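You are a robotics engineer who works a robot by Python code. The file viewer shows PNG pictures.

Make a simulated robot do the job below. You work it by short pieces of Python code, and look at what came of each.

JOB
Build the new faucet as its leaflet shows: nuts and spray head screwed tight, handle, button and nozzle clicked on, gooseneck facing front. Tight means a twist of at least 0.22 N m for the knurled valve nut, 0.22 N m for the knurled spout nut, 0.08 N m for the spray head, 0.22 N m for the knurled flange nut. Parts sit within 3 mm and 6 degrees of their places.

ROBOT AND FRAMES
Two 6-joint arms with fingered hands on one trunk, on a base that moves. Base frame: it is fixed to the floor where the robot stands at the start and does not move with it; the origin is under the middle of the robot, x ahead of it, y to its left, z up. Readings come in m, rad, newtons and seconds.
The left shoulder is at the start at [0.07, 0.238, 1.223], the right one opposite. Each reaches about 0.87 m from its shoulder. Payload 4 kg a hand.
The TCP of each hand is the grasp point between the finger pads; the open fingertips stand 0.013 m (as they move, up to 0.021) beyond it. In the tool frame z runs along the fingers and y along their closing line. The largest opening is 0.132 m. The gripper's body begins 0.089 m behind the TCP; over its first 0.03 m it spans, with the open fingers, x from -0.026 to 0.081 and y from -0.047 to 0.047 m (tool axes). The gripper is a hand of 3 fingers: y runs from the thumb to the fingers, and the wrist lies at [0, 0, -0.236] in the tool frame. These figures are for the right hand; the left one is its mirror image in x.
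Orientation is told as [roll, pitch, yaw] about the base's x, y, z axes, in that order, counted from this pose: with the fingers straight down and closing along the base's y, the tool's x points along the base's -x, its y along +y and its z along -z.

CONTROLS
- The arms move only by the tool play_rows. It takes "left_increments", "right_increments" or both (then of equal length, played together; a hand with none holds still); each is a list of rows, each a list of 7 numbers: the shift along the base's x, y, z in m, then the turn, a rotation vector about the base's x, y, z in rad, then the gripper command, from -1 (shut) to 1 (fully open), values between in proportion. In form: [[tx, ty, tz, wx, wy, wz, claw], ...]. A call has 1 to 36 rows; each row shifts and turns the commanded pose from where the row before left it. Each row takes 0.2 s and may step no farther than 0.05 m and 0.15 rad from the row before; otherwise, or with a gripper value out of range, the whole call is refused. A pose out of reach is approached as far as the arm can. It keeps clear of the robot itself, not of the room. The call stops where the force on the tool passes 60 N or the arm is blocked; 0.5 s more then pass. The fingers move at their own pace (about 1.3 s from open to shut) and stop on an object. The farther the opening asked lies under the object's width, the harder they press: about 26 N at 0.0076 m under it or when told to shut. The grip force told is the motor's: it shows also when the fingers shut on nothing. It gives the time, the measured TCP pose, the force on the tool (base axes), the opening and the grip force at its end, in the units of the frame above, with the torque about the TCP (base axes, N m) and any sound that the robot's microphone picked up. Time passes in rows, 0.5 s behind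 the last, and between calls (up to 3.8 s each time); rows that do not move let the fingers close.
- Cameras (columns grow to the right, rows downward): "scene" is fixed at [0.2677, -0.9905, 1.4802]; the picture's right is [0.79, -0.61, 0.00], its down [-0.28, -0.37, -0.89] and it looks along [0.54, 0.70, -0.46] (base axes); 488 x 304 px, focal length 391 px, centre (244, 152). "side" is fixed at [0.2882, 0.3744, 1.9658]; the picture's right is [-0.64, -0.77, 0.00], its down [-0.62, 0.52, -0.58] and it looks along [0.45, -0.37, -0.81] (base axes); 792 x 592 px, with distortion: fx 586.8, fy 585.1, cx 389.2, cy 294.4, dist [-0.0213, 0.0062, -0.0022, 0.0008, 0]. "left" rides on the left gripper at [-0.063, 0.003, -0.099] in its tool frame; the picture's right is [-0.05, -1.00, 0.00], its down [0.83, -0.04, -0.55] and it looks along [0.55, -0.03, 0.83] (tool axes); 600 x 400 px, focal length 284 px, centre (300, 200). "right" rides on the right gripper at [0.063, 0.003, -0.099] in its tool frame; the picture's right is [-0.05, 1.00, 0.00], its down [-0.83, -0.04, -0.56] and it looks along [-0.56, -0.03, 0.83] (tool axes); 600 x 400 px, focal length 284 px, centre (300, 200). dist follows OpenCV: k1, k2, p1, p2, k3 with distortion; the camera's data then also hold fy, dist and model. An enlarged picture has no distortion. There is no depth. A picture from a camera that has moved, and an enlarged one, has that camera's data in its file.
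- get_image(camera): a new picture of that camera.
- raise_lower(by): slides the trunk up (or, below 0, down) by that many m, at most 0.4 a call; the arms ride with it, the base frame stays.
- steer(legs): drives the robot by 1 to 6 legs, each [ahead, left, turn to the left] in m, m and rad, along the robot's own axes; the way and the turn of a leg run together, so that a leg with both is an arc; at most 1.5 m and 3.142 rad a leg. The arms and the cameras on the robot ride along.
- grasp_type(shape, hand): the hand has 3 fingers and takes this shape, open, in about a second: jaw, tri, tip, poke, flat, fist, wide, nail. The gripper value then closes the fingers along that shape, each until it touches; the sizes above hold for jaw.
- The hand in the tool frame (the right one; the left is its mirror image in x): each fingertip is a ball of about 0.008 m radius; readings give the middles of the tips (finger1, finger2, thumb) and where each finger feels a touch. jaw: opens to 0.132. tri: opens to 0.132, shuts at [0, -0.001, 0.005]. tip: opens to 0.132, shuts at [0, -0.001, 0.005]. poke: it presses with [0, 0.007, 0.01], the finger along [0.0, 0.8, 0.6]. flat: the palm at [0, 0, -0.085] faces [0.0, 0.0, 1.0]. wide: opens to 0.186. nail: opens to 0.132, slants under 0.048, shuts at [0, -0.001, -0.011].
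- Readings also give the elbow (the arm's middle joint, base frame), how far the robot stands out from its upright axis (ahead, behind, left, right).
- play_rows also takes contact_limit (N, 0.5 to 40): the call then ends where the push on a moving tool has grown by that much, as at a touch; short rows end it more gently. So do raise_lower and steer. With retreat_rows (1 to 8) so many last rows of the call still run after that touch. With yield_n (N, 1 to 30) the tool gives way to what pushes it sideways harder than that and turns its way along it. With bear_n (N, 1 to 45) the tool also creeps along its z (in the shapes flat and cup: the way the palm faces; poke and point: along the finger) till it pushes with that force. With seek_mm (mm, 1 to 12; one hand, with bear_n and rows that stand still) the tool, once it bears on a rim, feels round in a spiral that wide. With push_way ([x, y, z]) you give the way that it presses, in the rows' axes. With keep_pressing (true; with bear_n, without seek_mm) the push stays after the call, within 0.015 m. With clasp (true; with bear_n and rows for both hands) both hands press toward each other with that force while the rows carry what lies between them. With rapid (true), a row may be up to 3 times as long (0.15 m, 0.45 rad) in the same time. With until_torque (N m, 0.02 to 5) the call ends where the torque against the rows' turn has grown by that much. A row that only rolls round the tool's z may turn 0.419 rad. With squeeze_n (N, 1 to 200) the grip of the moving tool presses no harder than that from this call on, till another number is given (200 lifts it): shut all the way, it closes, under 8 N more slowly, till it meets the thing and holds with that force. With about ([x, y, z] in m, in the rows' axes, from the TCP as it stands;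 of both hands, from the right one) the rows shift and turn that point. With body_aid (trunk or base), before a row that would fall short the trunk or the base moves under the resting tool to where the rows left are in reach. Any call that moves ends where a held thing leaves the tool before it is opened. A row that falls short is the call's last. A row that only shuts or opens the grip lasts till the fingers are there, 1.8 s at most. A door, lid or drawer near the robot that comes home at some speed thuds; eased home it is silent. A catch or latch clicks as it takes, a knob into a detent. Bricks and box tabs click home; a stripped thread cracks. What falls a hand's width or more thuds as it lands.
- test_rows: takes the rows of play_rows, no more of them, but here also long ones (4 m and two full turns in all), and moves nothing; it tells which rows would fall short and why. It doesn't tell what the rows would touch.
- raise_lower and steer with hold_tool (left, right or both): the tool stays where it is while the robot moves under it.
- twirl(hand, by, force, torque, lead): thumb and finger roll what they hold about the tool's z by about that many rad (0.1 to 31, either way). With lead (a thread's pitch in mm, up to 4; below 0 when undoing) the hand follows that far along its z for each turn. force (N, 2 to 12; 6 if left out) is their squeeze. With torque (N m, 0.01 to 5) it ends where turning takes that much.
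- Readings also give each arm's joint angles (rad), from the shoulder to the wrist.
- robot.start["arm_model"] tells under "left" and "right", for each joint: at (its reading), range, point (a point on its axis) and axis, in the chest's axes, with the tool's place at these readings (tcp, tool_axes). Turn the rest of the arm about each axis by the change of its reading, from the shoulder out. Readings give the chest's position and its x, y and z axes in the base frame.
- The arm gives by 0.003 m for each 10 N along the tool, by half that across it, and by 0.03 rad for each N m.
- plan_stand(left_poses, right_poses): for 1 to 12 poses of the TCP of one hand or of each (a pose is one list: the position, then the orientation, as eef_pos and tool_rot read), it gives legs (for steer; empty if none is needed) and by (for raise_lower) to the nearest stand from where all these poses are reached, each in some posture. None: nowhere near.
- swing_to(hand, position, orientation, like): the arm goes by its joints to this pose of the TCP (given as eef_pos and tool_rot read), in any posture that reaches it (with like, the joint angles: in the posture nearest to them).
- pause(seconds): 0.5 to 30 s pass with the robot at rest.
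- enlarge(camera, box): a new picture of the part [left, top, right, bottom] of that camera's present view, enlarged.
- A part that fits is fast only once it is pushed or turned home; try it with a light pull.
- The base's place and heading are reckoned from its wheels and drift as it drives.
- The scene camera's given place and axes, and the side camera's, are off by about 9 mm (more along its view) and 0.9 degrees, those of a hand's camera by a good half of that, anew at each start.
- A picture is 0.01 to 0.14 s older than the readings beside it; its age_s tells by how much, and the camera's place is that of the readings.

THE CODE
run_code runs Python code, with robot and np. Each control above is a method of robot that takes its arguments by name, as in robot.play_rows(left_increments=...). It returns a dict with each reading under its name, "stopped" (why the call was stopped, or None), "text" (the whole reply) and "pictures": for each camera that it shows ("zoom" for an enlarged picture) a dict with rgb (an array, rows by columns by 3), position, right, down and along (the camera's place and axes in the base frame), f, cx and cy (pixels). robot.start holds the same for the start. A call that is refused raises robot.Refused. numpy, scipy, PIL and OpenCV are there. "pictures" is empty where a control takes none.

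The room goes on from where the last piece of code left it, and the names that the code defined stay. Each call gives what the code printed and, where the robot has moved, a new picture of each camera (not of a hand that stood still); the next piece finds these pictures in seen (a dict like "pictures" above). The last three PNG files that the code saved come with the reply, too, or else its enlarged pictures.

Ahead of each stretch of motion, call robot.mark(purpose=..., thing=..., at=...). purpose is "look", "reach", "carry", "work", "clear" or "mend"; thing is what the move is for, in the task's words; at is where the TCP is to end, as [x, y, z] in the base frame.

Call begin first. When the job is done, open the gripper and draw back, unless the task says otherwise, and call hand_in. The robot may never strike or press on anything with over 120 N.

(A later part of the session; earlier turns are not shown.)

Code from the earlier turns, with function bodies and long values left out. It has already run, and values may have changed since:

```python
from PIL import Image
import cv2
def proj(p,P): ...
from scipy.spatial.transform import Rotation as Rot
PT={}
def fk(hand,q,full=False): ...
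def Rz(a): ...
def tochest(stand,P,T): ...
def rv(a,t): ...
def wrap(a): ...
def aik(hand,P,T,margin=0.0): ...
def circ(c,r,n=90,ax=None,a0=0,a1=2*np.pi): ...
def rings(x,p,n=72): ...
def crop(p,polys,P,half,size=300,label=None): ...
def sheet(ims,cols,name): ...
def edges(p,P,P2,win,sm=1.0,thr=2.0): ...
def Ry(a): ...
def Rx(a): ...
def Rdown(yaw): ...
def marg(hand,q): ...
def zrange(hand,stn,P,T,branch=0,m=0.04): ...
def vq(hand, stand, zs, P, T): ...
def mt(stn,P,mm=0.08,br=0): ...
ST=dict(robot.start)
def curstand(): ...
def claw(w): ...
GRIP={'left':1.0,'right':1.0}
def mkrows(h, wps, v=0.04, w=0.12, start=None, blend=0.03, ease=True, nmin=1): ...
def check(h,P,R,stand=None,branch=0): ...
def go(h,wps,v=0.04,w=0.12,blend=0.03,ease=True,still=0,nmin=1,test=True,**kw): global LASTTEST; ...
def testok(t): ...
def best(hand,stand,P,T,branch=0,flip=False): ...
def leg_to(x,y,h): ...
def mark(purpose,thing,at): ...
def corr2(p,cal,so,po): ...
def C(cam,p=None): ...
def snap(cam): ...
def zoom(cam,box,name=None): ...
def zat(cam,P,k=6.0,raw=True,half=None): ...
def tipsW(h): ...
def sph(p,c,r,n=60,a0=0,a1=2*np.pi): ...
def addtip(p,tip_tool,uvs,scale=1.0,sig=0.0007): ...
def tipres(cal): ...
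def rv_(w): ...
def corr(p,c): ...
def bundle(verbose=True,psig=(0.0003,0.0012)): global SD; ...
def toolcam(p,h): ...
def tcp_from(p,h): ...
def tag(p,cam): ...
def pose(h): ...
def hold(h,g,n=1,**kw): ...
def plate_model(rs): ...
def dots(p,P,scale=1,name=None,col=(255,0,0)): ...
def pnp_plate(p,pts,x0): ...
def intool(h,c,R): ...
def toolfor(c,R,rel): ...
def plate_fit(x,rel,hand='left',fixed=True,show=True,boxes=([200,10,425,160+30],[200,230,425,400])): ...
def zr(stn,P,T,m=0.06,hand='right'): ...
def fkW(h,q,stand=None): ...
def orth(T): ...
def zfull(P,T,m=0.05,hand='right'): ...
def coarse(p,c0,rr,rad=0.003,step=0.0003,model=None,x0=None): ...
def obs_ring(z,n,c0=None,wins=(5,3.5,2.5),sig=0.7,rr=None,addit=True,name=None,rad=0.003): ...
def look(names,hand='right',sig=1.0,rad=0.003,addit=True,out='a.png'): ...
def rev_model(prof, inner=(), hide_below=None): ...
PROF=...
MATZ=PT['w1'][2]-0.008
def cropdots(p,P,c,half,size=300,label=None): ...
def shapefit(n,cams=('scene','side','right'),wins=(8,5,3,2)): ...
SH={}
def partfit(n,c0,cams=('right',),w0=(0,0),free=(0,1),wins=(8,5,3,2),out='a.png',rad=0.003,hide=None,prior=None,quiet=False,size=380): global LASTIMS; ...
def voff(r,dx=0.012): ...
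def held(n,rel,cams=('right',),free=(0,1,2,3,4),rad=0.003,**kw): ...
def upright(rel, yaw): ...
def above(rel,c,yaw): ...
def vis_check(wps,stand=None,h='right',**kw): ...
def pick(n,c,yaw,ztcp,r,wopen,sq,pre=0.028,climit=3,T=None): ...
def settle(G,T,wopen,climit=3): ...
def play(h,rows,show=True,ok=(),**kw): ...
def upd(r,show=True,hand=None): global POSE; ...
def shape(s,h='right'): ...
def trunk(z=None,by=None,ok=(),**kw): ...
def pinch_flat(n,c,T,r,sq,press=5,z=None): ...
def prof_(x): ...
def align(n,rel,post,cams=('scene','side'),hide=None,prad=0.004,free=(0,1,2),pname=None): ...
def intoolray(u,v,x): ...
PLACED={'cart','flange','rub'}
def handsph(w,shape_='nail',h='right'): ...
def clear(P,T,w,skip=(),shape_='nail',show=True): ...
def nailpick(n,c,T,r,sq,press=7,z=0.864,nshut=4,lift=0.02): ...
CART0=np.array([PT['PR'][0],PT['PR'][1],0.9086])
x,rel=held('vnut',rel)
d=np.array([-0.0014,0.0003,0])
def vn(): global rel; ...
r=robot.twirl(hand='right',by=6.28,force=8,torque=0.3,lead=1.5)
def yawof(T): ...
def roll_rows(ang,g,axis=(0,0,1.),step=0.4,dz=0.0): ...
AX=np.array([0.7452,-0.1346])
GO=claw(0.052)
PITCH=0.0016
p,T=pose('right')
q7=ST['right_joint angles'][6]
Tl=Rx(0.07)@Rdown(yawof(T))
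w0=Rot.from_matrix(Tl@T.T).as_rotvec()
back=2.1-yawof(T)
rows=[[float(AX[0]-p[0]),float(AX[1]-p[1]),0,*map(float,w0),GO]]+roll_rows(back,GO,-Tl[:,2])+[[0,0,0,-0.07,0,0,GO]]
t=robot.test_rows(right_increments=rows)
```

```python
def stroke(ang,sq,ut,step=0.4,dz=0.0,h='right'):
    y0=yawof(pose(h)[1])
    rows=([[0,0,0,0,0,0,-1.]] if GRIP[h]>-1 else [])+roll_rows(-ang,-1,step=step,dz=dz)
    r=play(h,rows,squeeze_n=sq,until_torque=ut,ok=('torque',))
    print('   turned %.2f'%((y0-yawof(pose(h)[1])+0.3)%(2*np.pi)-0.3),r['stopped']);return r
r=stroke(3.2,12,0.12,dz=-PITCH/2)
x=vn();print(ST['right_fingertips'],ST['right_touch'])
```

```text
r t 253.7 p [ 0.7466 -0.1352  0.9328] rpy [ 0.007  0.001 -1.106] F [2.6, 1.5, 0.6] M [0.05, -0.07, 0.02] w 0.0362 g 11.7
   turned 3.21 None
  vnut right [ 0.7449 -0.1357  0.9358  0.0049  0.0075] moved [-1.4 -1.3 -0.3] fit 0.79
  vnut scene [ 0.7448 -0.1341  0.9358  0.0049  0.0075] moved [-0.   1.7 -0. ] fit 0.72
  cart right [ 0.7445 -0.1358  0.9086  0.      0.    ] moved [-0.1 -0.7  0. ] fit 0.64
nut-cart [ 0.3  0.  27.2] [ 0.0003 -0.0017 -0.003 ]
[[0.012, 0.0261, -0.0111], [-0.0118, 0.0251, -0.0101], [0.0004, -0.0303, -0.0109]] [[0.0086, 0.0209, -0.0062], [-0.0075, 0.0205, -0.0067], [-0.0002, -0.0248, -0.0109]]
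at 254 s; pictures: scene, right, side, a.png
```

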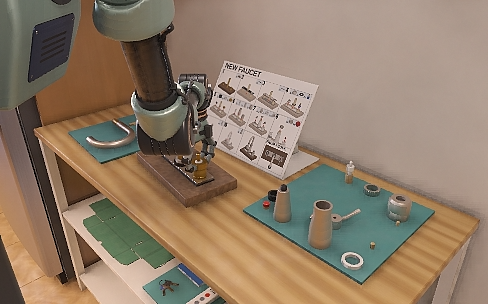

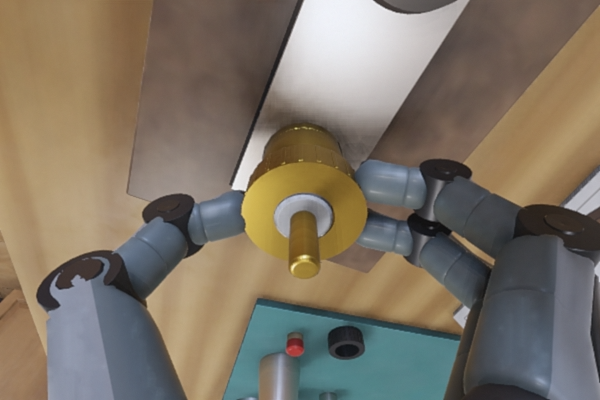

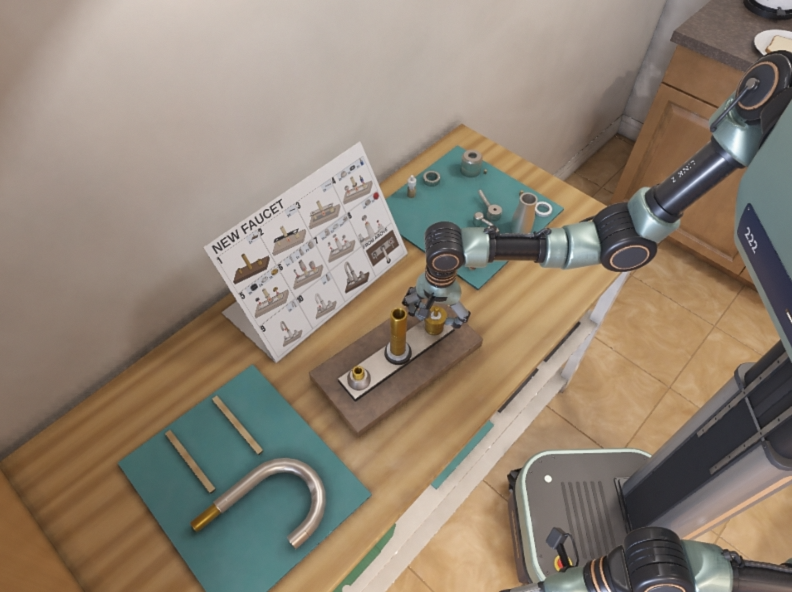

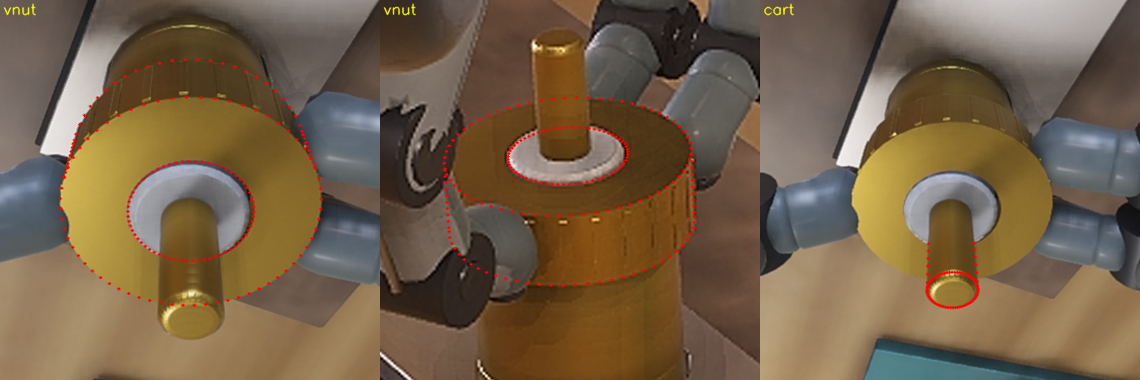

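```python
PITCH=0.002
def rewind(yaw_to,go_,h='right',d=(0,0,0)):
    y=yawof(pose(h)[1]);ang=(yaw_to-y)%(2*np.pi)
    rows=[[0,0,0,0,0,0,go_]]+roll_rows(ang,go_);rows[1][:3]=[float(a) for a in d]
    return play(h,rows)
for i in range(6):
    rewind(2.1,GO)
    r=stroke(3.2,12,0.12,dz=-PITCH/2)
    x=vn()
    if r['stopped']: break
```

```text
r t 257.0 p [ 0.7448 -0.134   0.9319] rpy [0.008 0.005 2.111] F [0.4, 0.4, -0.1] M [0.01, -0.02, 0.02] w 0.0516 g 0.1
r t 259.6 p [ 0.7452 -0.1358  0.932 ] rpy [ 0.001  0.    -1.096] F [-0.8, -2.4, 0.3] M [0.05, -0.04, 0.01] w 0.0386 g 12.1
   turned 3.21 None
  vnut right [ 0.7454 -0.136   0.9352 -0.0008  0.0004] moved [1.9 0.3 0.2] fit 0.74
  vnut scene [ 0.7447 -0.1345  0.9351 -0.0008  0.0004] moved [-0.6  1.5 -0.1] fit 0.75
  cart right [ 0.7451 -0.1363  0.9086  0.      0.    ] moved [ 0.4 -1.3  0. ] fit 0.72
nut-cart [ 0.3  0.3 26.6] [-0.0003  0.0001 -0.0032]
r t 262.5 p [ 0.7444 -0.1347  0.9321] rpy [0.004 0.004 2.106] F [0.1, 0.7, -0.2] M [0.0, -0.02, 0.01] w 0.0512 g 0.2
r t 265.2 p [ 0.7466 -0.1338  0.9315] rpy [ 0.003  0.    -1.096] F [2.0, 1.5, 1.6] M [0.02, 0.0, 0.07] w 0.0364 g 11.7
   turned 3.20 None
  vnut right [ 0.7457 -0.1356  0.9342 -0.0019  0.0002] moved [-1.1 -1.6 -0.5] fit 0.68
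  vnut scene [ 0.7449 -0.1342  0.9342 -0.0019  0.0002] moved [-0.9  1.4 -0. ] fit 0.79
  cart right [ 0.7452 -0.1352  0.9086  0.      0.    ] moved [ 0.5 -0.1  0. ] fit 0.64
nut-cart [ 0.5 -0.5 25.6] [-0.0012 -0.0016 -0.0028]
r t 268.3 p [ 0.7444 -0.1347  0.9308] rpy [0.005 0.004 2.097] F [0.6, -0.6, -0.1] M [0.0, -0.01, -0.03] w 0.0518 g 0.1
r t 271.0 p [ 0.7466 -0.1343  0.9312] rpy [ 0.006 -0.002 -1.107] F [1.3, -0.7, -0.5] M [0.06, -0.07, 0.02] w 0.0366 g 8.2
   turned 3.20 None
  vnut right [ 0.7454 -0.1353  0.934  -0.0001 -0.0016] moved [-0.2  0.8  0. ] fit 0.76
  vnut scene [ 0.7444 -0.135   0.9339 -0.0001 -0.0016] moved [-1.   0.4 -0. ] fit 0.79
  cart right [ 0.7451 -0.1353  0.9086  0.      0.    ] moved [ 0.4 -0.3  0. ] fit 0.60
nut-cart [ 0.4 -0.  25.4] [-0.0004 -0.0015 -0.0028]
r t 274.3 p [ 0.7455 -0.1331  0.9315] rpy [0.008 0.003 2.108] F [-0.1, -0.1, 0.0] M [0.01, -0.01, -0.02] w 0.0518 g 0.1
r t 276.5 p [ 0.7477 -0.1342  0.9289] rpy [ 0.006 -0.002  0.383] F [2.9, 0.0, -0.4] M [0.04, 0.03, -0.09] w 0.0382 g 10.3
   STOP: stopped in row 7 (right hand): the torque grew by the amount asked 
   turned 1.72 stopped in row 7 (right hand): the torque grew by the amount asked; the commanded pose is now the measured one
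  vnut right [ 0.747  -0.1346  0.9324 -0.0036 -0.0064] moved [-1.6  0.8  0.8] fit 0.71
  vnut scene [ 0.7455 -0.133   0.9325 -0.0036 -0.0064] moved [-1.5  1.6  0. ] fit 0.79
  cart right [ 0.7454 -0.1352  0.9086  0.      0.    ] moved [ 0.7 -0.1  0. ] fit 0.69
nut-cart [ 1.6  0.5 23.8] [ 0.0008 -0.0001 -0.0035]
at 277 s; pictures: scene, right, side, a.png
```

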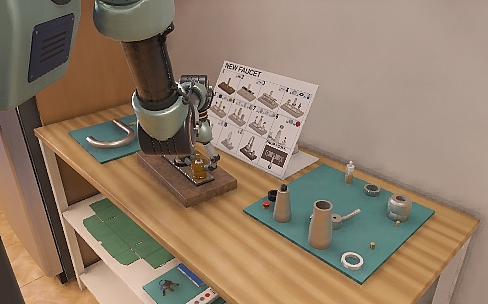

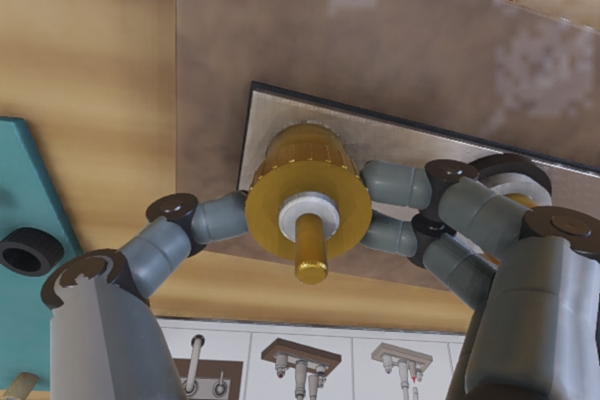

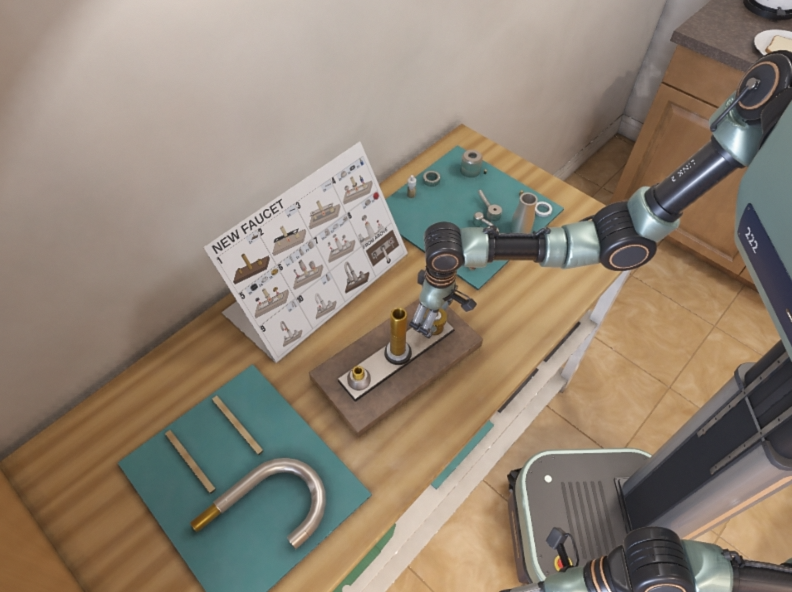

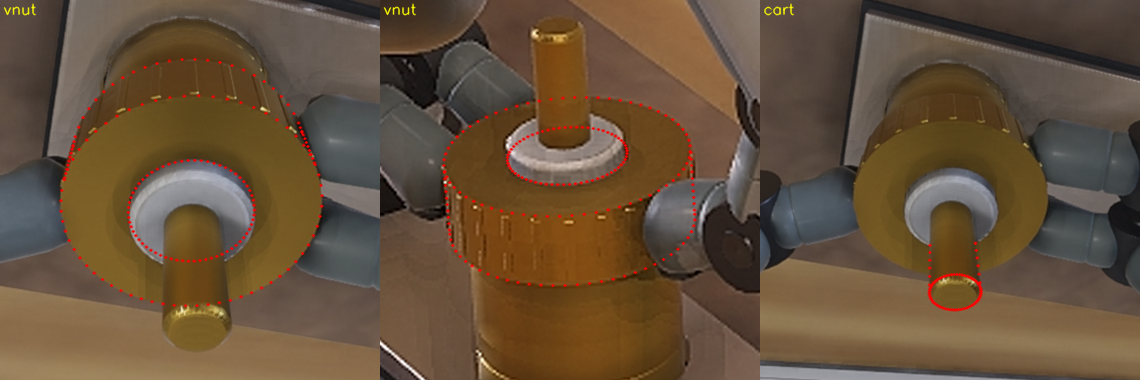

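```python
y0=yawof(pose('right')[1])
r=play('right',[[0,0,0,0,0,0,-1.]]+roll_rows(-0.3,-1,step=0.03),squeeze_n=22,until_torque=0.36,ok=('torque',))
print(y0-yawof(pose('right')[1]),ST['right_fingertips'],ST['right_touch'])
x=vn()
```

```text
r t 279.9 p [ 0.7478 -0.1352  0.9301] rpy [0.012 0.002 0.088] F [1.2, -0.2, 2.0] M [0.1, 0.07, 0.24] w 0.0379 g 22.2
0.294889998156598 [[0.0122, 0.0267, -0.0112], [-0.012, 0.0276, -0.0102], [-0.0003, -0.0275, -0.0113]] [[0.0078, 0.0222, -0.0056], [-0.0072, 0.0223, -0.0063], [-0.0009, -0.0221, -0.011]]
  vnut right [ 0.7476 -0.1355  0.934   0.0024 -0.0024] moved [ 0.7 -0.1  0.3] fit 0.72
  vnut scene [ 0.7443 -0.1352  0.9338  0.0024 -0.0024] moved [-3.3  0.3 -0.2] fit 0.79
  cart right [ 0.7478 -0.1357  0.9086  0.      0.    ] moved [ 3.1 -0.7  0. ] fit 0.56
nut-cart [-0.2  0.2 25.4] [ 0.0002 -0.0003 -0.0038]
at 280 s; pictures: scene, right, side, a.png
```

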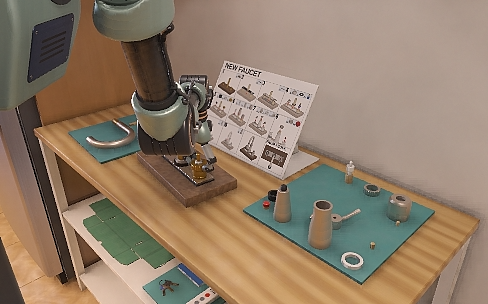

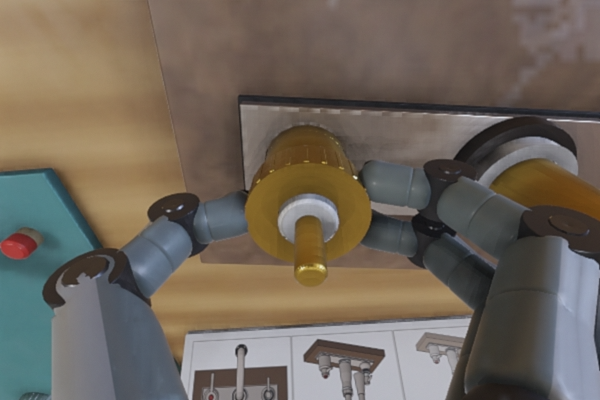

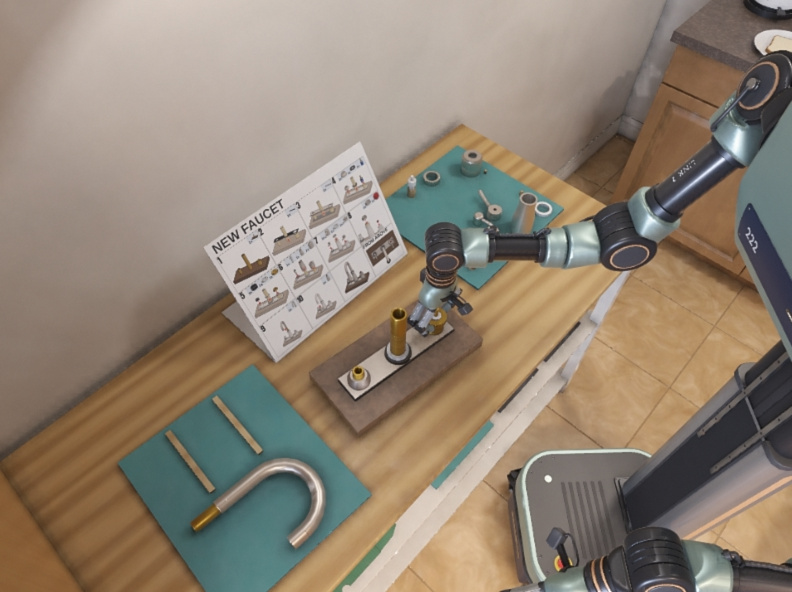

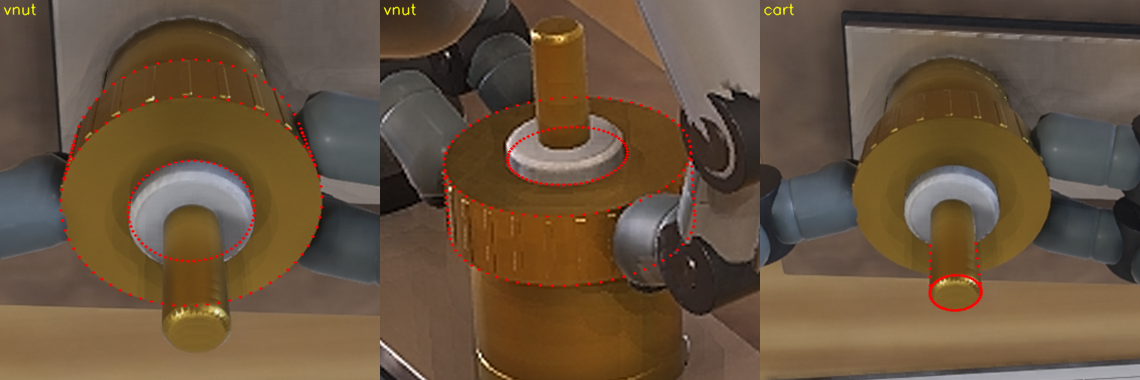

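```python
from scipy.ndimage import map_coordinates
def unwrap(cam,c,r,z0,z1,span=1.1,az=None):
    p=zat(cam,np.array(c)+[0,0,(z0+z1)/2],raw=False,half=r*1.5);e=p['position']-c;a0=np.arctan2(e[1],e[0]) if az is None else az
    A,Z=np.meshgrid(a0+np.linspace(-span,span,880),np.linspace(z1,z0,100))
    P=np.stack([c[0]+r*np.cos(A),c[1]+r*np.sin(A),c[2]+Z],-1).reshape(-1,3);uv=proj(p,P)
    im=np.stack([map_coordinates(p['rgb'][...,k].astype(float),[uv[:,1]-.5,uv[:,0]-.5],order=1) for k in range(3)],-1).reshape(100,880,3)
    return np.clip(im*1.5,0,255).astype(np.uint8),a0
u1,a0=unwrap('right',x[:3],0.0235,0,0.017);xs=np.array([0.7443,-0.1352,0.9338]);s1,_=unwrap('scene',xs,0.0235,0,0.017)
y0=yawof(pose('right')[1])
r=play('right',roll_rows(-0.15,-1,step=0.025),until_torque=0.14,ok=('torque',))
print(y0-yawof(pose('right')[1]),ST['right_fingertips'],ST['right_touch'])
x=vn();u2,_=unwrap('right',x[:3],0.0235,0,0.017,az=a0);s2,_=unwrap('scene',xs,0.0235,0,0.017)
Image.fromarray(np.vstack([u1,u2,s1,s2])).save('a.png')
```

```text
r t 281.7 p [ 0.7455 -0.135   0.93  ] rpy [ 0.007  0.002 -0.055] F [-2.1, 0.4, -0.1] M [0.11, 0.06, 0.35] w 0.0379 g 22.3
0.14282995184126568 [[0.0122, 0.0267, -0.0112], [-0.012, 0.0276, -0.0102], [-0.0003, -0.0275, -0.0113]] [[0.0062, 0.0209, -0.0052], [-0.0066, 0.0216, -0.0062], [0.0001, -0.0216, -0.0105]]
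  vnut right [ 0.746  -0.1354  0.9336 -0.0055 -0.0051] moved [ 0.7 -0.  -0.1] fit 0.71
  vnut scene [ 0.7444 -0.1348  0.9335 -0.0055 -0.0051] moved [-1.6  0.6 -0.1] fit 0.80
  cart right [ 0.7455 -0.1353  0.9086  0.      0.    ] moved [ 0.9 -0.3  0. ] fit 0.61
nut-cart [ 0.5 -0.1 25. ] [-0.0005 -0.0003 -0.0037]
at 282 s; pictures: scene, right, side, a.png
```

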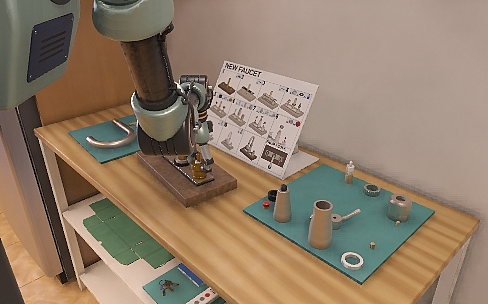

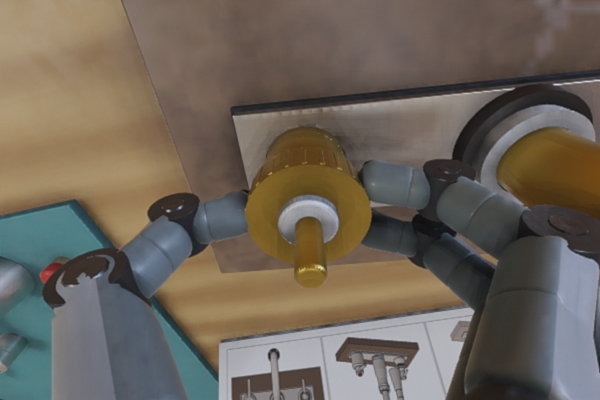

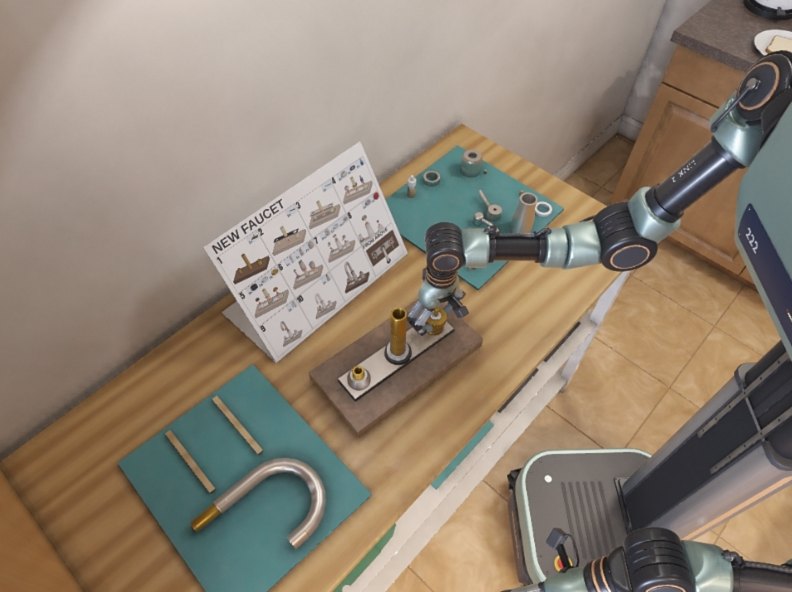

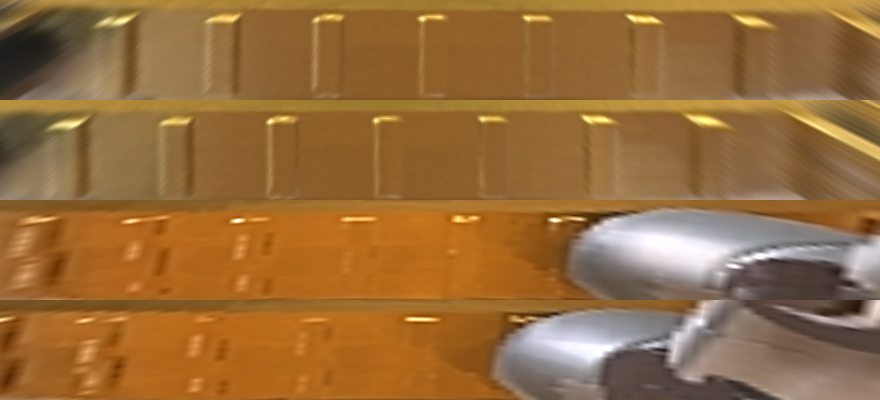

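```python
BUILT={'PM':(np.array([*PT['PM'][:2],0.903]),np.array([[.028,0],[.028,.009],[.023,.009],[.023,.017],[.0157,.017],[.0157,.148]])),
 'PR':(np.array([*PT['PR'][:2],0.903]),np.array([[.0235,0],[.0235,.049],[.005,.049],[.005,.073]])),
 'PL':(np.array([*PT['PL'][:2],0.903]),np.array([[.024,0],[.017,.022],[.012,.022],[.012,.041]]))}
Ln=np.cross(PT['L1']-PT['L2'],PT['L3']-PT['L2']);Ln/=np.linalg.norm(Ln)
LP=np.array([PT['L2']*(1-a)*(1-b)+PT['L3']*a*(1-b)+PT['L1']*(1-a)*b+PT['L0']*a*b for a in np.linspace(0,1,30) for b in np.linspace(0,1,20)])
EXTRA={}
def clear(P,T,w,skip=(),shape_='nail',show=True,load=None,arm=None,full=False):
    S=handsph(w,shape_);S=np.vstack([S,[[0,0,-.16,.035],[0,0,-.2,.04],[0,0,-.236,.045]]])
    if load is not None: S=np.vstack([S,load])
    Q=np.array(P)+S[:,:3]@T.T;RS=S[:,3]
    if arm is not None: Q=np.vstack([Q,arm[:,:3]]);RS=np.concatenate([RS,arm[:,3]])
    out={};ob={n:(SH[n][0][:3],np.array(PROF[n])) for n in SH if n not in PLACED};ob.update(BUILT)
    for g in('peg1','peg2'): ob[g]=(np.array([*PT[g][:2],MATZ]),np.array([[.004,0],[.004,.013]]))
    if 'handle' not in PLACED:
        for i,t in enumerate(np.linspace(.3,1,5)): ob['lever%d'%i]=(np.array([*(PT['handle']*(1-t)+PT['lever']*t)[:2],MATZ]),np.array([[.005,0],[.005,.018+.013*t]]))
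    if 'noz' not in PLACED:
        for i,t in enumerate((.02,.035,.05)): ob['spout%d'%i]=(SH['noz'][0][:3]+t*np.array([-.8,-.6,0]),np.array([[.005,0],[.005,.024]]))
    for n,(c,pr) in ob.items():
        if n in skip or (n[:5]=='lever' and 'handle' in skip) or (n[:5]=='spout' and 'noz' in skip): continue
        rho=np.hypot(*(Q[:,:2]-c[:2]).T);z=Q[:,2]-c[2];zz=np.linspace(0,pr[-1,1],40);rr=np.interp(zz,pr[:,1]+1e-7*np.arange(len(pr)),pr[:,0])
        out[n]=(np.hypot(np.maximum(rho[:,None]-rr[None],0),z[:,None]-zz[None]).min(1)-RS).min()
    out['leaflet']=(np.linalg.norm(Q[:,None]-LP[None],axis=2).min(1)-RS).min()
    for n,E in EXTRA.items():
        if n not in skip: out[n]=(np.linalg.norm(Q[:,None]-E[None,:,:3],axis=2)-E[None,:,3]-RS[:,None]).min()
    o=sorted(out.items(),key=lambda a:a[1])[:3]
    if show: print([(a,round(b*1000)) for a,b in o])
    return o[0] if full else o[0][1]
def pathcheck(wps,w_,skip=(),shape_='nail',load=None,stand=None,start=None,**kw):
    rows,P,R=mkrows('right',wps,start=start,**kw);m,q=check('right',P,R,stand)
    cl=[clear(a,b,w_,skip,shape_,False,load,full=True) for a,b in zip(P,R.as_matrix())]
    print(len(rows),'rows; margins',m.tolist(),'q',q.round(2));print('  clear',' '.join('%s:%d'%(a,b*1000) for a,b in cl));return rows
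def lean(az,t): return rv_(t*np.array([np.sin(az),-np.cos(az),0.]))   # fingers swing toward az
print(lean(0,0.1)@[0,0,-1])
c=SH['fnut'][0][:3].copy()
for yaw in np.arange(-2.4,1.7,0.4): print(round(yaw,1),zfull([c[0],c[1],0.868],Rdown(yaw)),zfull([c[0],c[1],1.135],Rdown(yaw)),end=' ');clear([c[0],c[1],0.868],Rdown(yaw),0.042,('fnut',))
S255=(*curstand()[:3],1.255)
for z in(0.918,0.94,0.96,1.0): print(z,[round(best('right',S255,[*PT['PL'][:2],z],Rdown(y)),2) for y in(-3.3,-3.1,-2,-1,0,1,1.2)])
```

```text
[ 0.0998  0.     -0.995 ]
-2.4 1.21-1.49 1.48-1.49 [('btn', 34), ('spray', 40), ('noz', 69)]
-2.0 1.21-1.49 1.48-1.49 [('btn', 21), ('spray', 45), ('noz', 80)]
-1.6 1.21-1.49 1.48-1.49 [('btn', 6), ('spray', 45), ('leaflet', 66)]
-1.2 1.21-1.49 1.48-1.49 [('btn', -4), ('spray', 30), ('leaflet', 60)]
-0.8 1.21-1.49 1.48-1.49 [('btn', 1), ('spray', 11), ('leaflet', 60)]
-0.4 1.21-1.49 1.48-1.49 [('spray', 5), ('btn', 17), ('leaflet', 62)]
-0.0 1.21-1.49 1.48-1.49 [('spray', 17), ('btn', 31), ('noz', 74)]
0.4 1.21-1.49 1.48-1.49 [('spray', 27), ('btn', 33), ('noz', 69)]
0.8 1.21-1.49 1.48-1.49 [('spray', 8), ('btn', 21), ('noz', 77)]
1.2 1.21-1.49 1.48-1.49 [('spray', 1), ('btn', 7), ('leaflet', 89)]
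1.6 1.21-1.49 1.48-1.49 [('btn', -5), ('spray', 17), ('leaflet', 73)]
0.918 [np.float64(0.19), np.float64(0.19), np.float64(0.19), np.float64(0.19), np.float64(0.19), np.float64(0.19), np.float64(0.19)]
0.94 [np.float64(0.19), np.float64(0.19), np.float64(0.19), np.float64(0.19), np.float64(0.19), np.float64(0.19), np.float64(0.19)]
0.96 [np.float64(0.19), np.float64(0.19), np.float64(0.19), np.float64(0.19), np.float64(0.19), np.float64(0.19), np.float64(0.19)]
1.0 [np.float64(0.13), np.float64(0.13), np.float64(0.13), np.float64(0.13), np.float64(0.13), np.float64(0.13), np.float64(0.13)]
at 282 s; pictures: none, as the robot has not moved
```

```python
p,T=pose('right')
mark('clear','knurled valve nut',[p[0],p[1],1.0])
hold('right',claw(0.051),1)
T=Rdown(0.3);G=np.array([c[0],c[1],0.868])-T@[0,voff(.018),0]
wps=[([p[0],p[1],1.0],Rdown(0.0),claw(0.051)),([G[0]-0.02,G[1]+0.03,1.11],Rdown(0.27),claw(0.042)),([G[0],G[1],1.135],T,claw(0.041))]
pathcheck(wps,0.051,v=0.04,blend=0.012)
mark('reach','knurled flange nut',G)
go('right',wps,v=0.04,blend=0.012)
trunk(1.255)
x=partfit('fnut',c,('right',),rad=0.004)
```

```text
r t 282.7 p [ 0.7469 -0.1349  0.9297] rpy [ 0.007  0.001 -0.067] F [-0.1, -0.3, -0.1] M [-0.01, 0.0, 0.03] w 0.05 g 0.1
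10 rows; margins [0.41, 0.36, 0.24, 0.16, 0.11, 0.06, 0.04, 0.03, 0.05, 0.06, 0.08] q [ 0.25  0.8   0.    1.73  0.84 -1.93 -0.85]
  clear PR:1 PR:3 PM:16 PR:36 PR:57 PR:88 PR:123 spray:154 spray:160 spray:171 spray:177
r t 285.7 p [ 0.8733 -0.3156  1.1342] rpy [-0.001 -0.001  0.293] F [0.3, 0.0, 0.2] M [-0.03, 0.02, 0.01] w 0.0417 g 0.2
r t 289.1 p [ 0.8739 -0.3167  0.9052] rpy [-0.003  0.001  0.301] F [0.4, -0.4, -0.2] M [-0.02, -0.01, -0.02] w 0.0417 g 0.1
  fnut right [ 0.8764 -0.3146  0.8693  0.      0.    ] moved [ 1.4 -0.2  0. ] fit 0.86
at 289 s; pictures: scene, right, left, side, a.png
```

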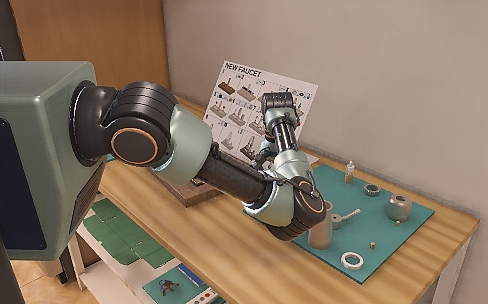

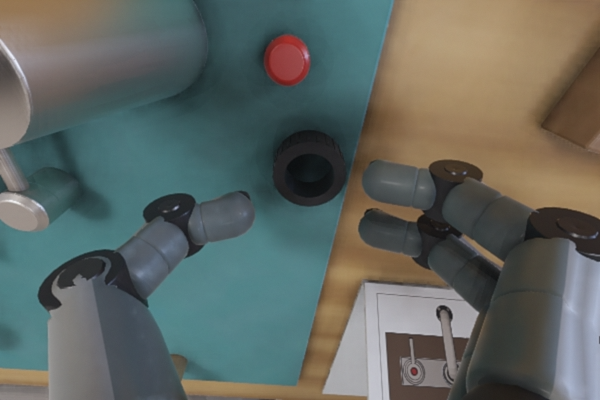

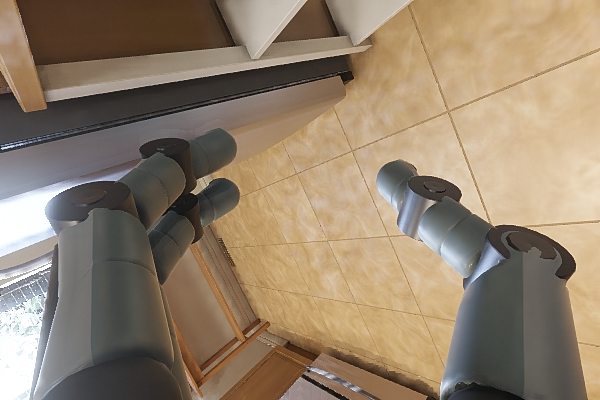

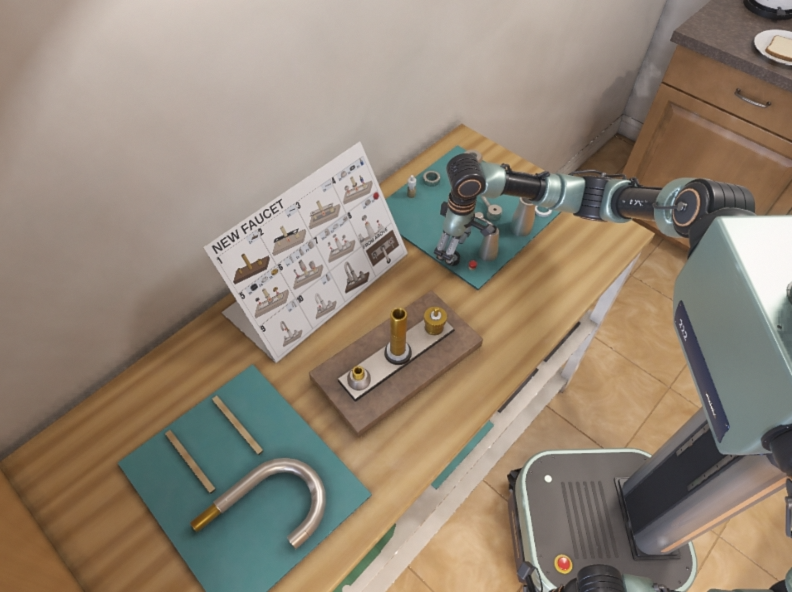

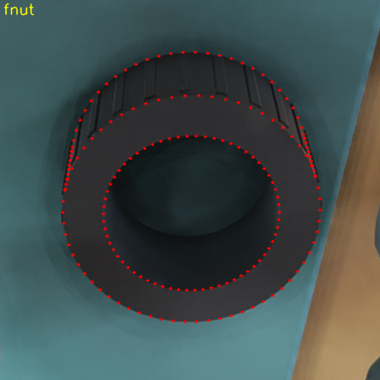

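```python
def armsph(q,stand):
    x_,y_,hd,z_=stand;P,T,*rest=fk('right',q,True);return rest
print(ST['right_elbow'],ST['right_joint angles'])
c=x[:3].copy();G=np.array([c[0],c[1],0.8675])-T@[0,voff(.018),0]
p,_=pose('right')
go('right',[([G[0],G[1],p[2]-0.012],T),(G+[0,0,0.010],T)],v=0.012,blend=0.002)
go('right',[(G,T)],v=0.005,contact_limit=4)
hold('right',-1,1,squeeze_n=14);print(ST['right_fingertips'],ST['right_touch'])
rel=intool('right',c,np.eye(3));p,_=pose('right')
mark('carry','knurled flange nut',[PT['PL'][0],PT['PL'][1],0.93])
go('right',[(p+[0,0,0.028],T)],v=0.01)
x,rel=held('fnut',rel);print(rel[0],ST['right_fingertips'],ST['right_touch'])
```

```text
[0.6971, -0.5643, 1.0538] [0.232, 0.829, 0.0, 1.742, 0.866, -1.916, -0.838]
r t 290.4 p [ 0.8768 -0.3157  0.8757] rpy [-0.002  0.     0.3  ] F [-0.5, 0.5, -0.3] M [-0.03, 0.03, 0.03] w 0.0417 g 0.1
r t 291.7 p [ 0.8767 -0.3159  0.8677] rpy [-0.002  0.001  0.3  ] F [0.0, 0.7, 0.1] M [-0.01, 0.04, 0.03] w 0.0417 g 0.0
r t 292.8 p [ 0.8767 -0.3159  0.8678] rpy [-0.002  0.     0.3  ] F [-0.5, -0.3, -0.6] M [-0.03, -0.01, 0.01] w 0.0285 g 13.9
[[0.0115, 0.0208, -0.0113], [-0.0123, 0.0202, -0.0108], [-0.0004, -0.0239, -0.0128]] [[0.0064, 0.0156, -0.009], [-0.0061, 0.0158, -0.0088], [-0.0001, -0.0166, -0.0132]]
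r t 294.1 p [ 0.8764 -0.3149  0.8968] rpy [-0.001  0.     0.301] F [-0.3, -0.5, -0.1] M [0.0, 0.0, 0.01] w 0.0273 g 14.1
  fnut right [ 0.8771 -0.3153  0.8986 -0.0319 -0.02  ] moved [ 1.  -1.7  0.3] fit 0.88
[-0.0006 -0.0006 -0.0018] [[0.0115, 0.0208, -0.0113], [-0.0123, 0.0202, -0.0108], [0.0007, -0.0224, -0.0128]] [[0.0072, 0.0166, -0.0067], [-0.0077, 0.0164, -0.0062], [0.0006, -0.0171, -0.0112]]
at 294 s; pictures: scene, right, side, a.png
```

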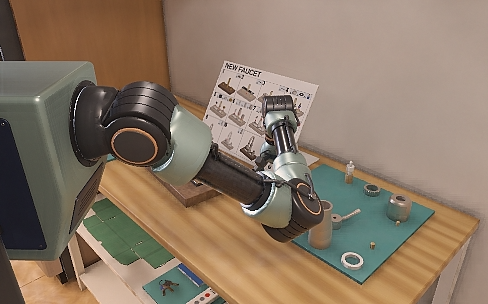

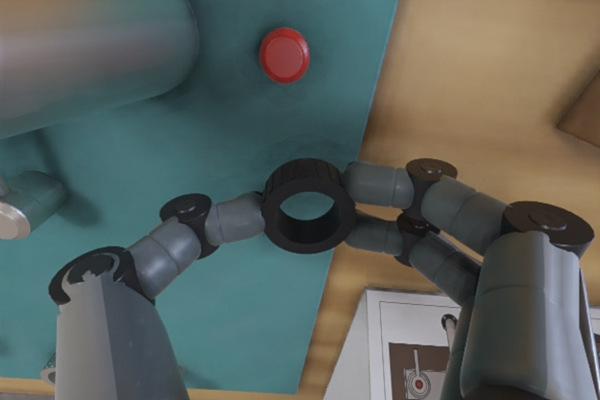

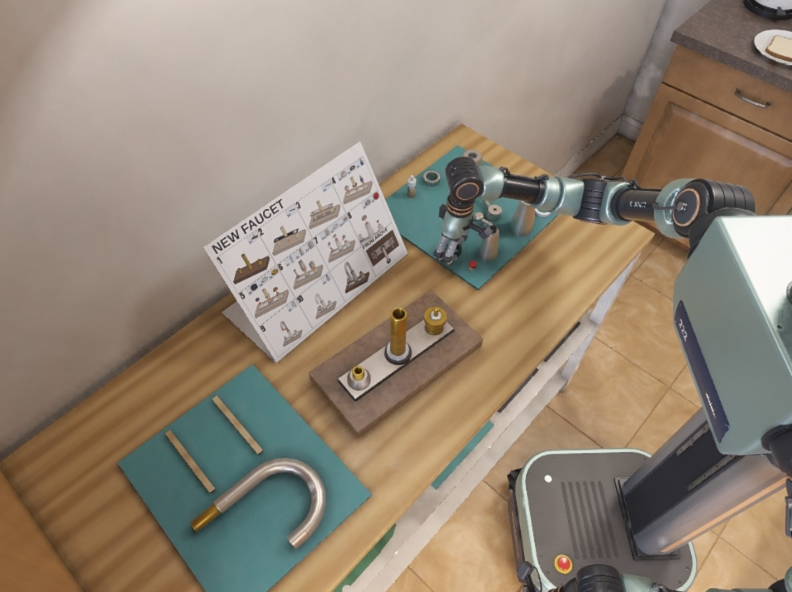

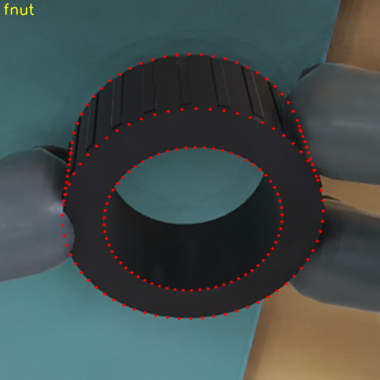

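```python
def armsph(q,stand,h='right'):
    x_,y_,hd,z_=stand;P,T,pts,axs=fk(h,q,True);W=lambda a:Rz(hd)@a+[x_,y_,z_]
    S,E,Wr=W(pts[1]),W(pts[3]),W(pts[5]);o=[]
    for t in np.linspace(.3,1,8): o.append([*(S+(E-S)*t),.05 if t<.75 else .068])
    for t in np.linspace(0,1,12): o.append([*(E+(Wr-E)*t),.06 if t<.5 else .042])
    return np.array(o)
def qpath(h,P,R,stand,q0=None,branch=0):
    qc=np.array(ST[h+'_joint angles'] if q0 is None else q0);Q=[];M=[]
    for p,r in zip(P,R.as_matrix()):
        ss=[s for s in aik(h,*tochest(stand,p,r),-0.3) if (s[1]<np.pi/2)==(branch==0)]
        if not ss: Q.append(qc);M.append(-9);continue
        s=min(ss,key=lambda s:np.abs(wrap(s-qc)).sum());qc=qc+wrap(s-qc);Q.append(qc);M.append(marg(h,qc))
    return np.array(Q),np.round(M,2)
def pathcheck(wps,w_,skip=(),shape_='nail',load=None,stand=None,start=None,q0=None,**kw):
    stand=stand or curstand();rows,P,R=mkrows('right',wps,start=start,**kw);Q,m=qpath('right',P,R,stand,q0)
    cl=[clear(a,b,w_,skip,shape_,False,load,arm=armsph(q,stand),full=True) for a,b,q in zip(P,R.as_matrix(),Q)]
    print(len(rows),'rows; margins',m.tolist(),'q',Q[-1].round(2),'maxdq',np.abs(np.diff(Q,axis=0)).max(0).round(2));print('  clear',' '.join('%s:%d'%(a,b*1000) for a,b in cl));return rows
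print(armsph(ST['right_joint angles'],curstand())[7],ST['right_elbow'])
PLACED.add('fnut');BUILT['PR']=(np.array([*PT['PR'][:2],0.903]),np.array([[.0235,0],[.0235,.046],[.005,.046],[.005,.073]]))
p,T=pose('right')
P1,T1=above(rel,[PT['PL'][0],PT['PL'][1],0.951],1.05)
wps=[([0.88,-0.26,0.935],lean(0.5,0.06)@Rdown(0.25)),([0.86,-0.12,0.975],lean(0.8,0.1)@Rdown(0.1)),([0.835,0.0,0.985],lean(0.9,0.1)@Rdown(0.1)),([0.79,0.068,0.985],lean(1.0,0.1)@Rdown(0.45)),(P1+[0.003,0,0.022],upright(rel,0.95)),(P1,T1)]
rows=pathcheck(wps,0.028,load=[[0,0,-.01,.02]],v=0.035,blend=0.012)
```

```text
[ 0.6983 -0.566   1.0491  0.068 ] [0.6941, -0.5643, 1.0493]
20 rows; margins [0.09, 0.05, -0.02, -0.07, -0.1, -0.11, -0.11, -0.09, -0.06, -0.01, 0.05, 0.11, 0.15, 0.2, 0.24, 0.23, 0.22, 0.21, 0.2, 0.2, 0.2] q [ 1.15 -0.2   0.    0.59 -0.05 -1.76 -1.55] maxdq [0.09 0.1  0.   0.13 0.11 0.06 0.1 ]
  clear btn:29 btn:41 spray:66 spray:75 spray:80 PR:78 PR:78 PM:71 PM:45 PM:22 PM:13 PM:16 PM:20 PM:31 PL:37 PL:30 PL:25 PL:20 PL:17 PL:3 PL:-4
at 294 s; pictures: none, as the robot has not moved
```

```python
wps=[([0.89,-0.27,0.925],lean(0.5,0.12)@Rdown(0.25)),([0.875,-0.12,0.965],lean(0.8,0.2)@Rdown(0.1)),([0.848,0.0,0.98],lean(0.9,0.16)@Rdown(0.05)),([0.80,0.075,0.985],lean(1.0,0.14)@Rdown(0.4)),(P1+[0.003,0.001,0.022],upright(rel,0.95)),(P1,T1)]
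rows=pathcheck(wps,0.028,load=[[0,0,-.01,.02]],v=0.035,blend=0.012)
```

```text
20 rows; margins [0.09, 0.08, 0.06, 0.02, -0.01, -0.01, -0.0, 0.01, 0.04, 0.07, 0.12, 0.17, 0.21, 0.27, 0.25, 0.24, 0.23, 0.22, 0.21, 0.2, 0.2] q [ 1.15 -0.2   0.    0.59 -0.05 -1.76 -1.55] maxdq [0.09 0.11 0.   0.15 0.11 0.06 0.1 ]
  clear btn:29 btn:43 spray:68 spray:74 spray:77 PR:85 PR:76 PM:73 PM:42 PM:16 PM:9 PM:13 PM:22 PM:38 PL:39 PL:32 PL:25 PL:20 PL:17 PL:4 PL:-4
at 294 s; pictures: none, as the robot has not moved
```

```python
wps=[([0.895,-0.27,0.92],lean(0.5,0.15)@Rdown(0.25)),([0.885,-0.14,0.95],lean(0.8,0.24)@Rdown(0.1)),([0.855,-0.015,1.0],lean(0.9,0.2)@Rdown(0.05)),([0.80,0.075,0.995],lean(1.0,0.14)@Rdown(0.4)),(P1+[0.003,0.001,0.022],upright(rel,0.95)),(P1,T1)]
rows=pathcheck(wps,0.028,load=[[0,0,-.01,.02]],v=0.035,blend=0.012)
```

```text
20 rows; margins [0.09, 0.09, 0.1, 0.07, 0.06, 0.05, 0.07, 0.05, 0.05, 0.06, 0.09, 0.12, 0.17, 0.25, 0.25, 0.24, 0.23, 0.22, 0.21, 0.2, 0.2] q [ 1.15 -0.2   0.    0.59 -0.05 -1.76 -1.55] maxdq [0.09 0.1  0.   0.18 0.11 0.07 0.1 ]
  clear btn:29 btn:44 body:68 spray:72 spray:75 leaflet:82 PR:70 PR:72 PM:49 PM:28 PM:25 PM:24 PM:29 PM:43 PM:45 PL:37 PL:29 PL:23 PL:17 PL:4 PL:-4
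at 294 s; pictures: none, as the robot has not moved
```

```python
go('right',wps,v=0.035,blend=0.012)
eh,ef,rel=align('fnut',rel,'PL')
```

```text
r t 299.2 p [0.746  0.069  0.9506] rpy [0.041 0.009 1.043] F [-0.1, 0.5, 0.2] M [-0.01, 0.01, -0.01] w 0.0267 g 14.4
  fnut right [0.7471 0.0693 0.9519 0.009  0.0091] moved [ 0.3  0.1 -0.5] fit 0.85
  fnut scene+side [0.7473 0.0701 0.9549 0.009  0.0091] moved [0.2 0.9 3. ] fit 0.65
post in hand frame [3.7 0.4 0. ] fit 0.72 | part-post hand [-3.3 -0.2  7.9] fixed [ 0.6  1.1 10.9] | in tool [-0.0008 -0.0008 -0.0014]
at 299 s; pictures: scene, right, side, a.png
```

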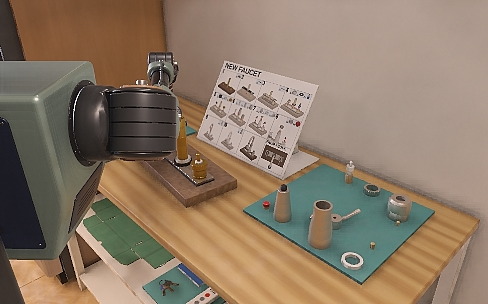

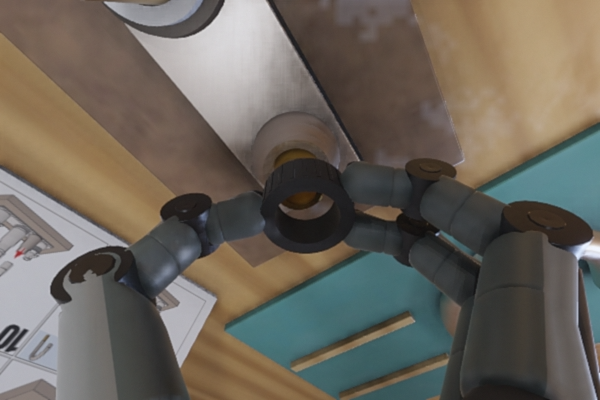

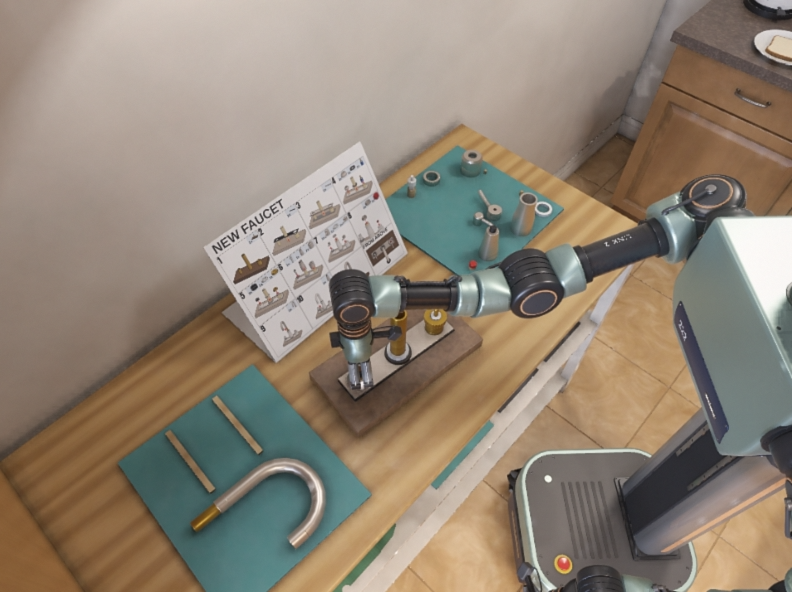

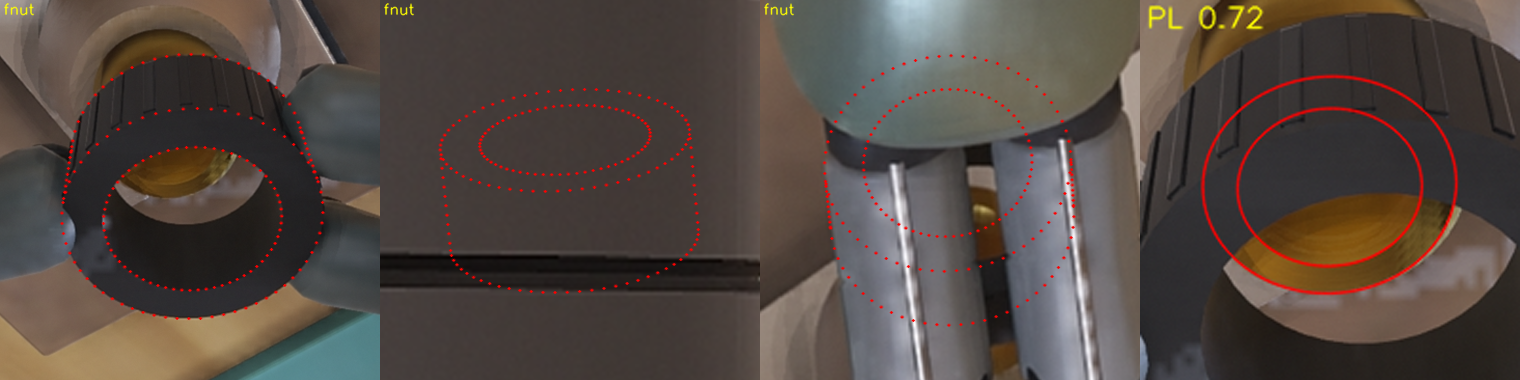

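```python
FL0=np.array([*PT['PL'][:2],0.903])
xf=partfit('flange',FL0+[0.003,0,0],('right',),rad=0.002,out='b.png')
p,T=pose('right')
P2,T2=above(rel,p+T@rel[0]-[eh[0],eh[1],0.004],1.05)
go('right',[(P2,T2)],v=0.004,nmin=2)
def fn(prad=0.003):
    global rel
    x,rel=held('fnut',rel,rad=0.002);i1=LASTIMS
    xr,m,fr,im=obs_ring(zat('right',PT['PL'],half=0.025),'PL',c0=PT['PL']+[0.003,0,0],addit=False,rad=prad)
    xf=partfit('flange',FL0+[0.003,0,0],('right',),rad=0.002);i2=LASTIMS
    sheet(i1+[cv2.resize(im,(380,380))]+i2,3,'a.png');print('nut-post',((x[:3]-xr[:3])*1000).round(1),'fit',fr,'nut-flange',((x[:3]-xf[:3])*1000).round(1),rel[0]);return x,xr,xf
x,xr,xf=fn()
```

```text
flange right [0.7508 0.069  0.903  0.     0.    ] moved [ 1.  -0.1  0. ] fit 0.79
r t 300.1 p [0.7487 0.0698 0.9453] rpy [0.034 0.011 1.053] F [-0.7, 0.1, -0.4] M [0.02, 0.0, -0.01] w 0.0267 g 14.3
  fnut right [0.7499 0.0701 0.9466 0.002  0.0034] moved [ 0. -0.  0.] fit 0.87
  flange right [0.7492 0.0696 0.903  0.     0.    ] moved [-0.5  0.5  0. ] fit 0.86
nut-post [1.2 0.4 2.6] fit 0.6268656716417911 nut-flange [ 0.7  0.5 43.6] [-0.0007 -0.0008 -0.0014]
at 300 s; pictures: scene, right, side, b.png, a.png
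```

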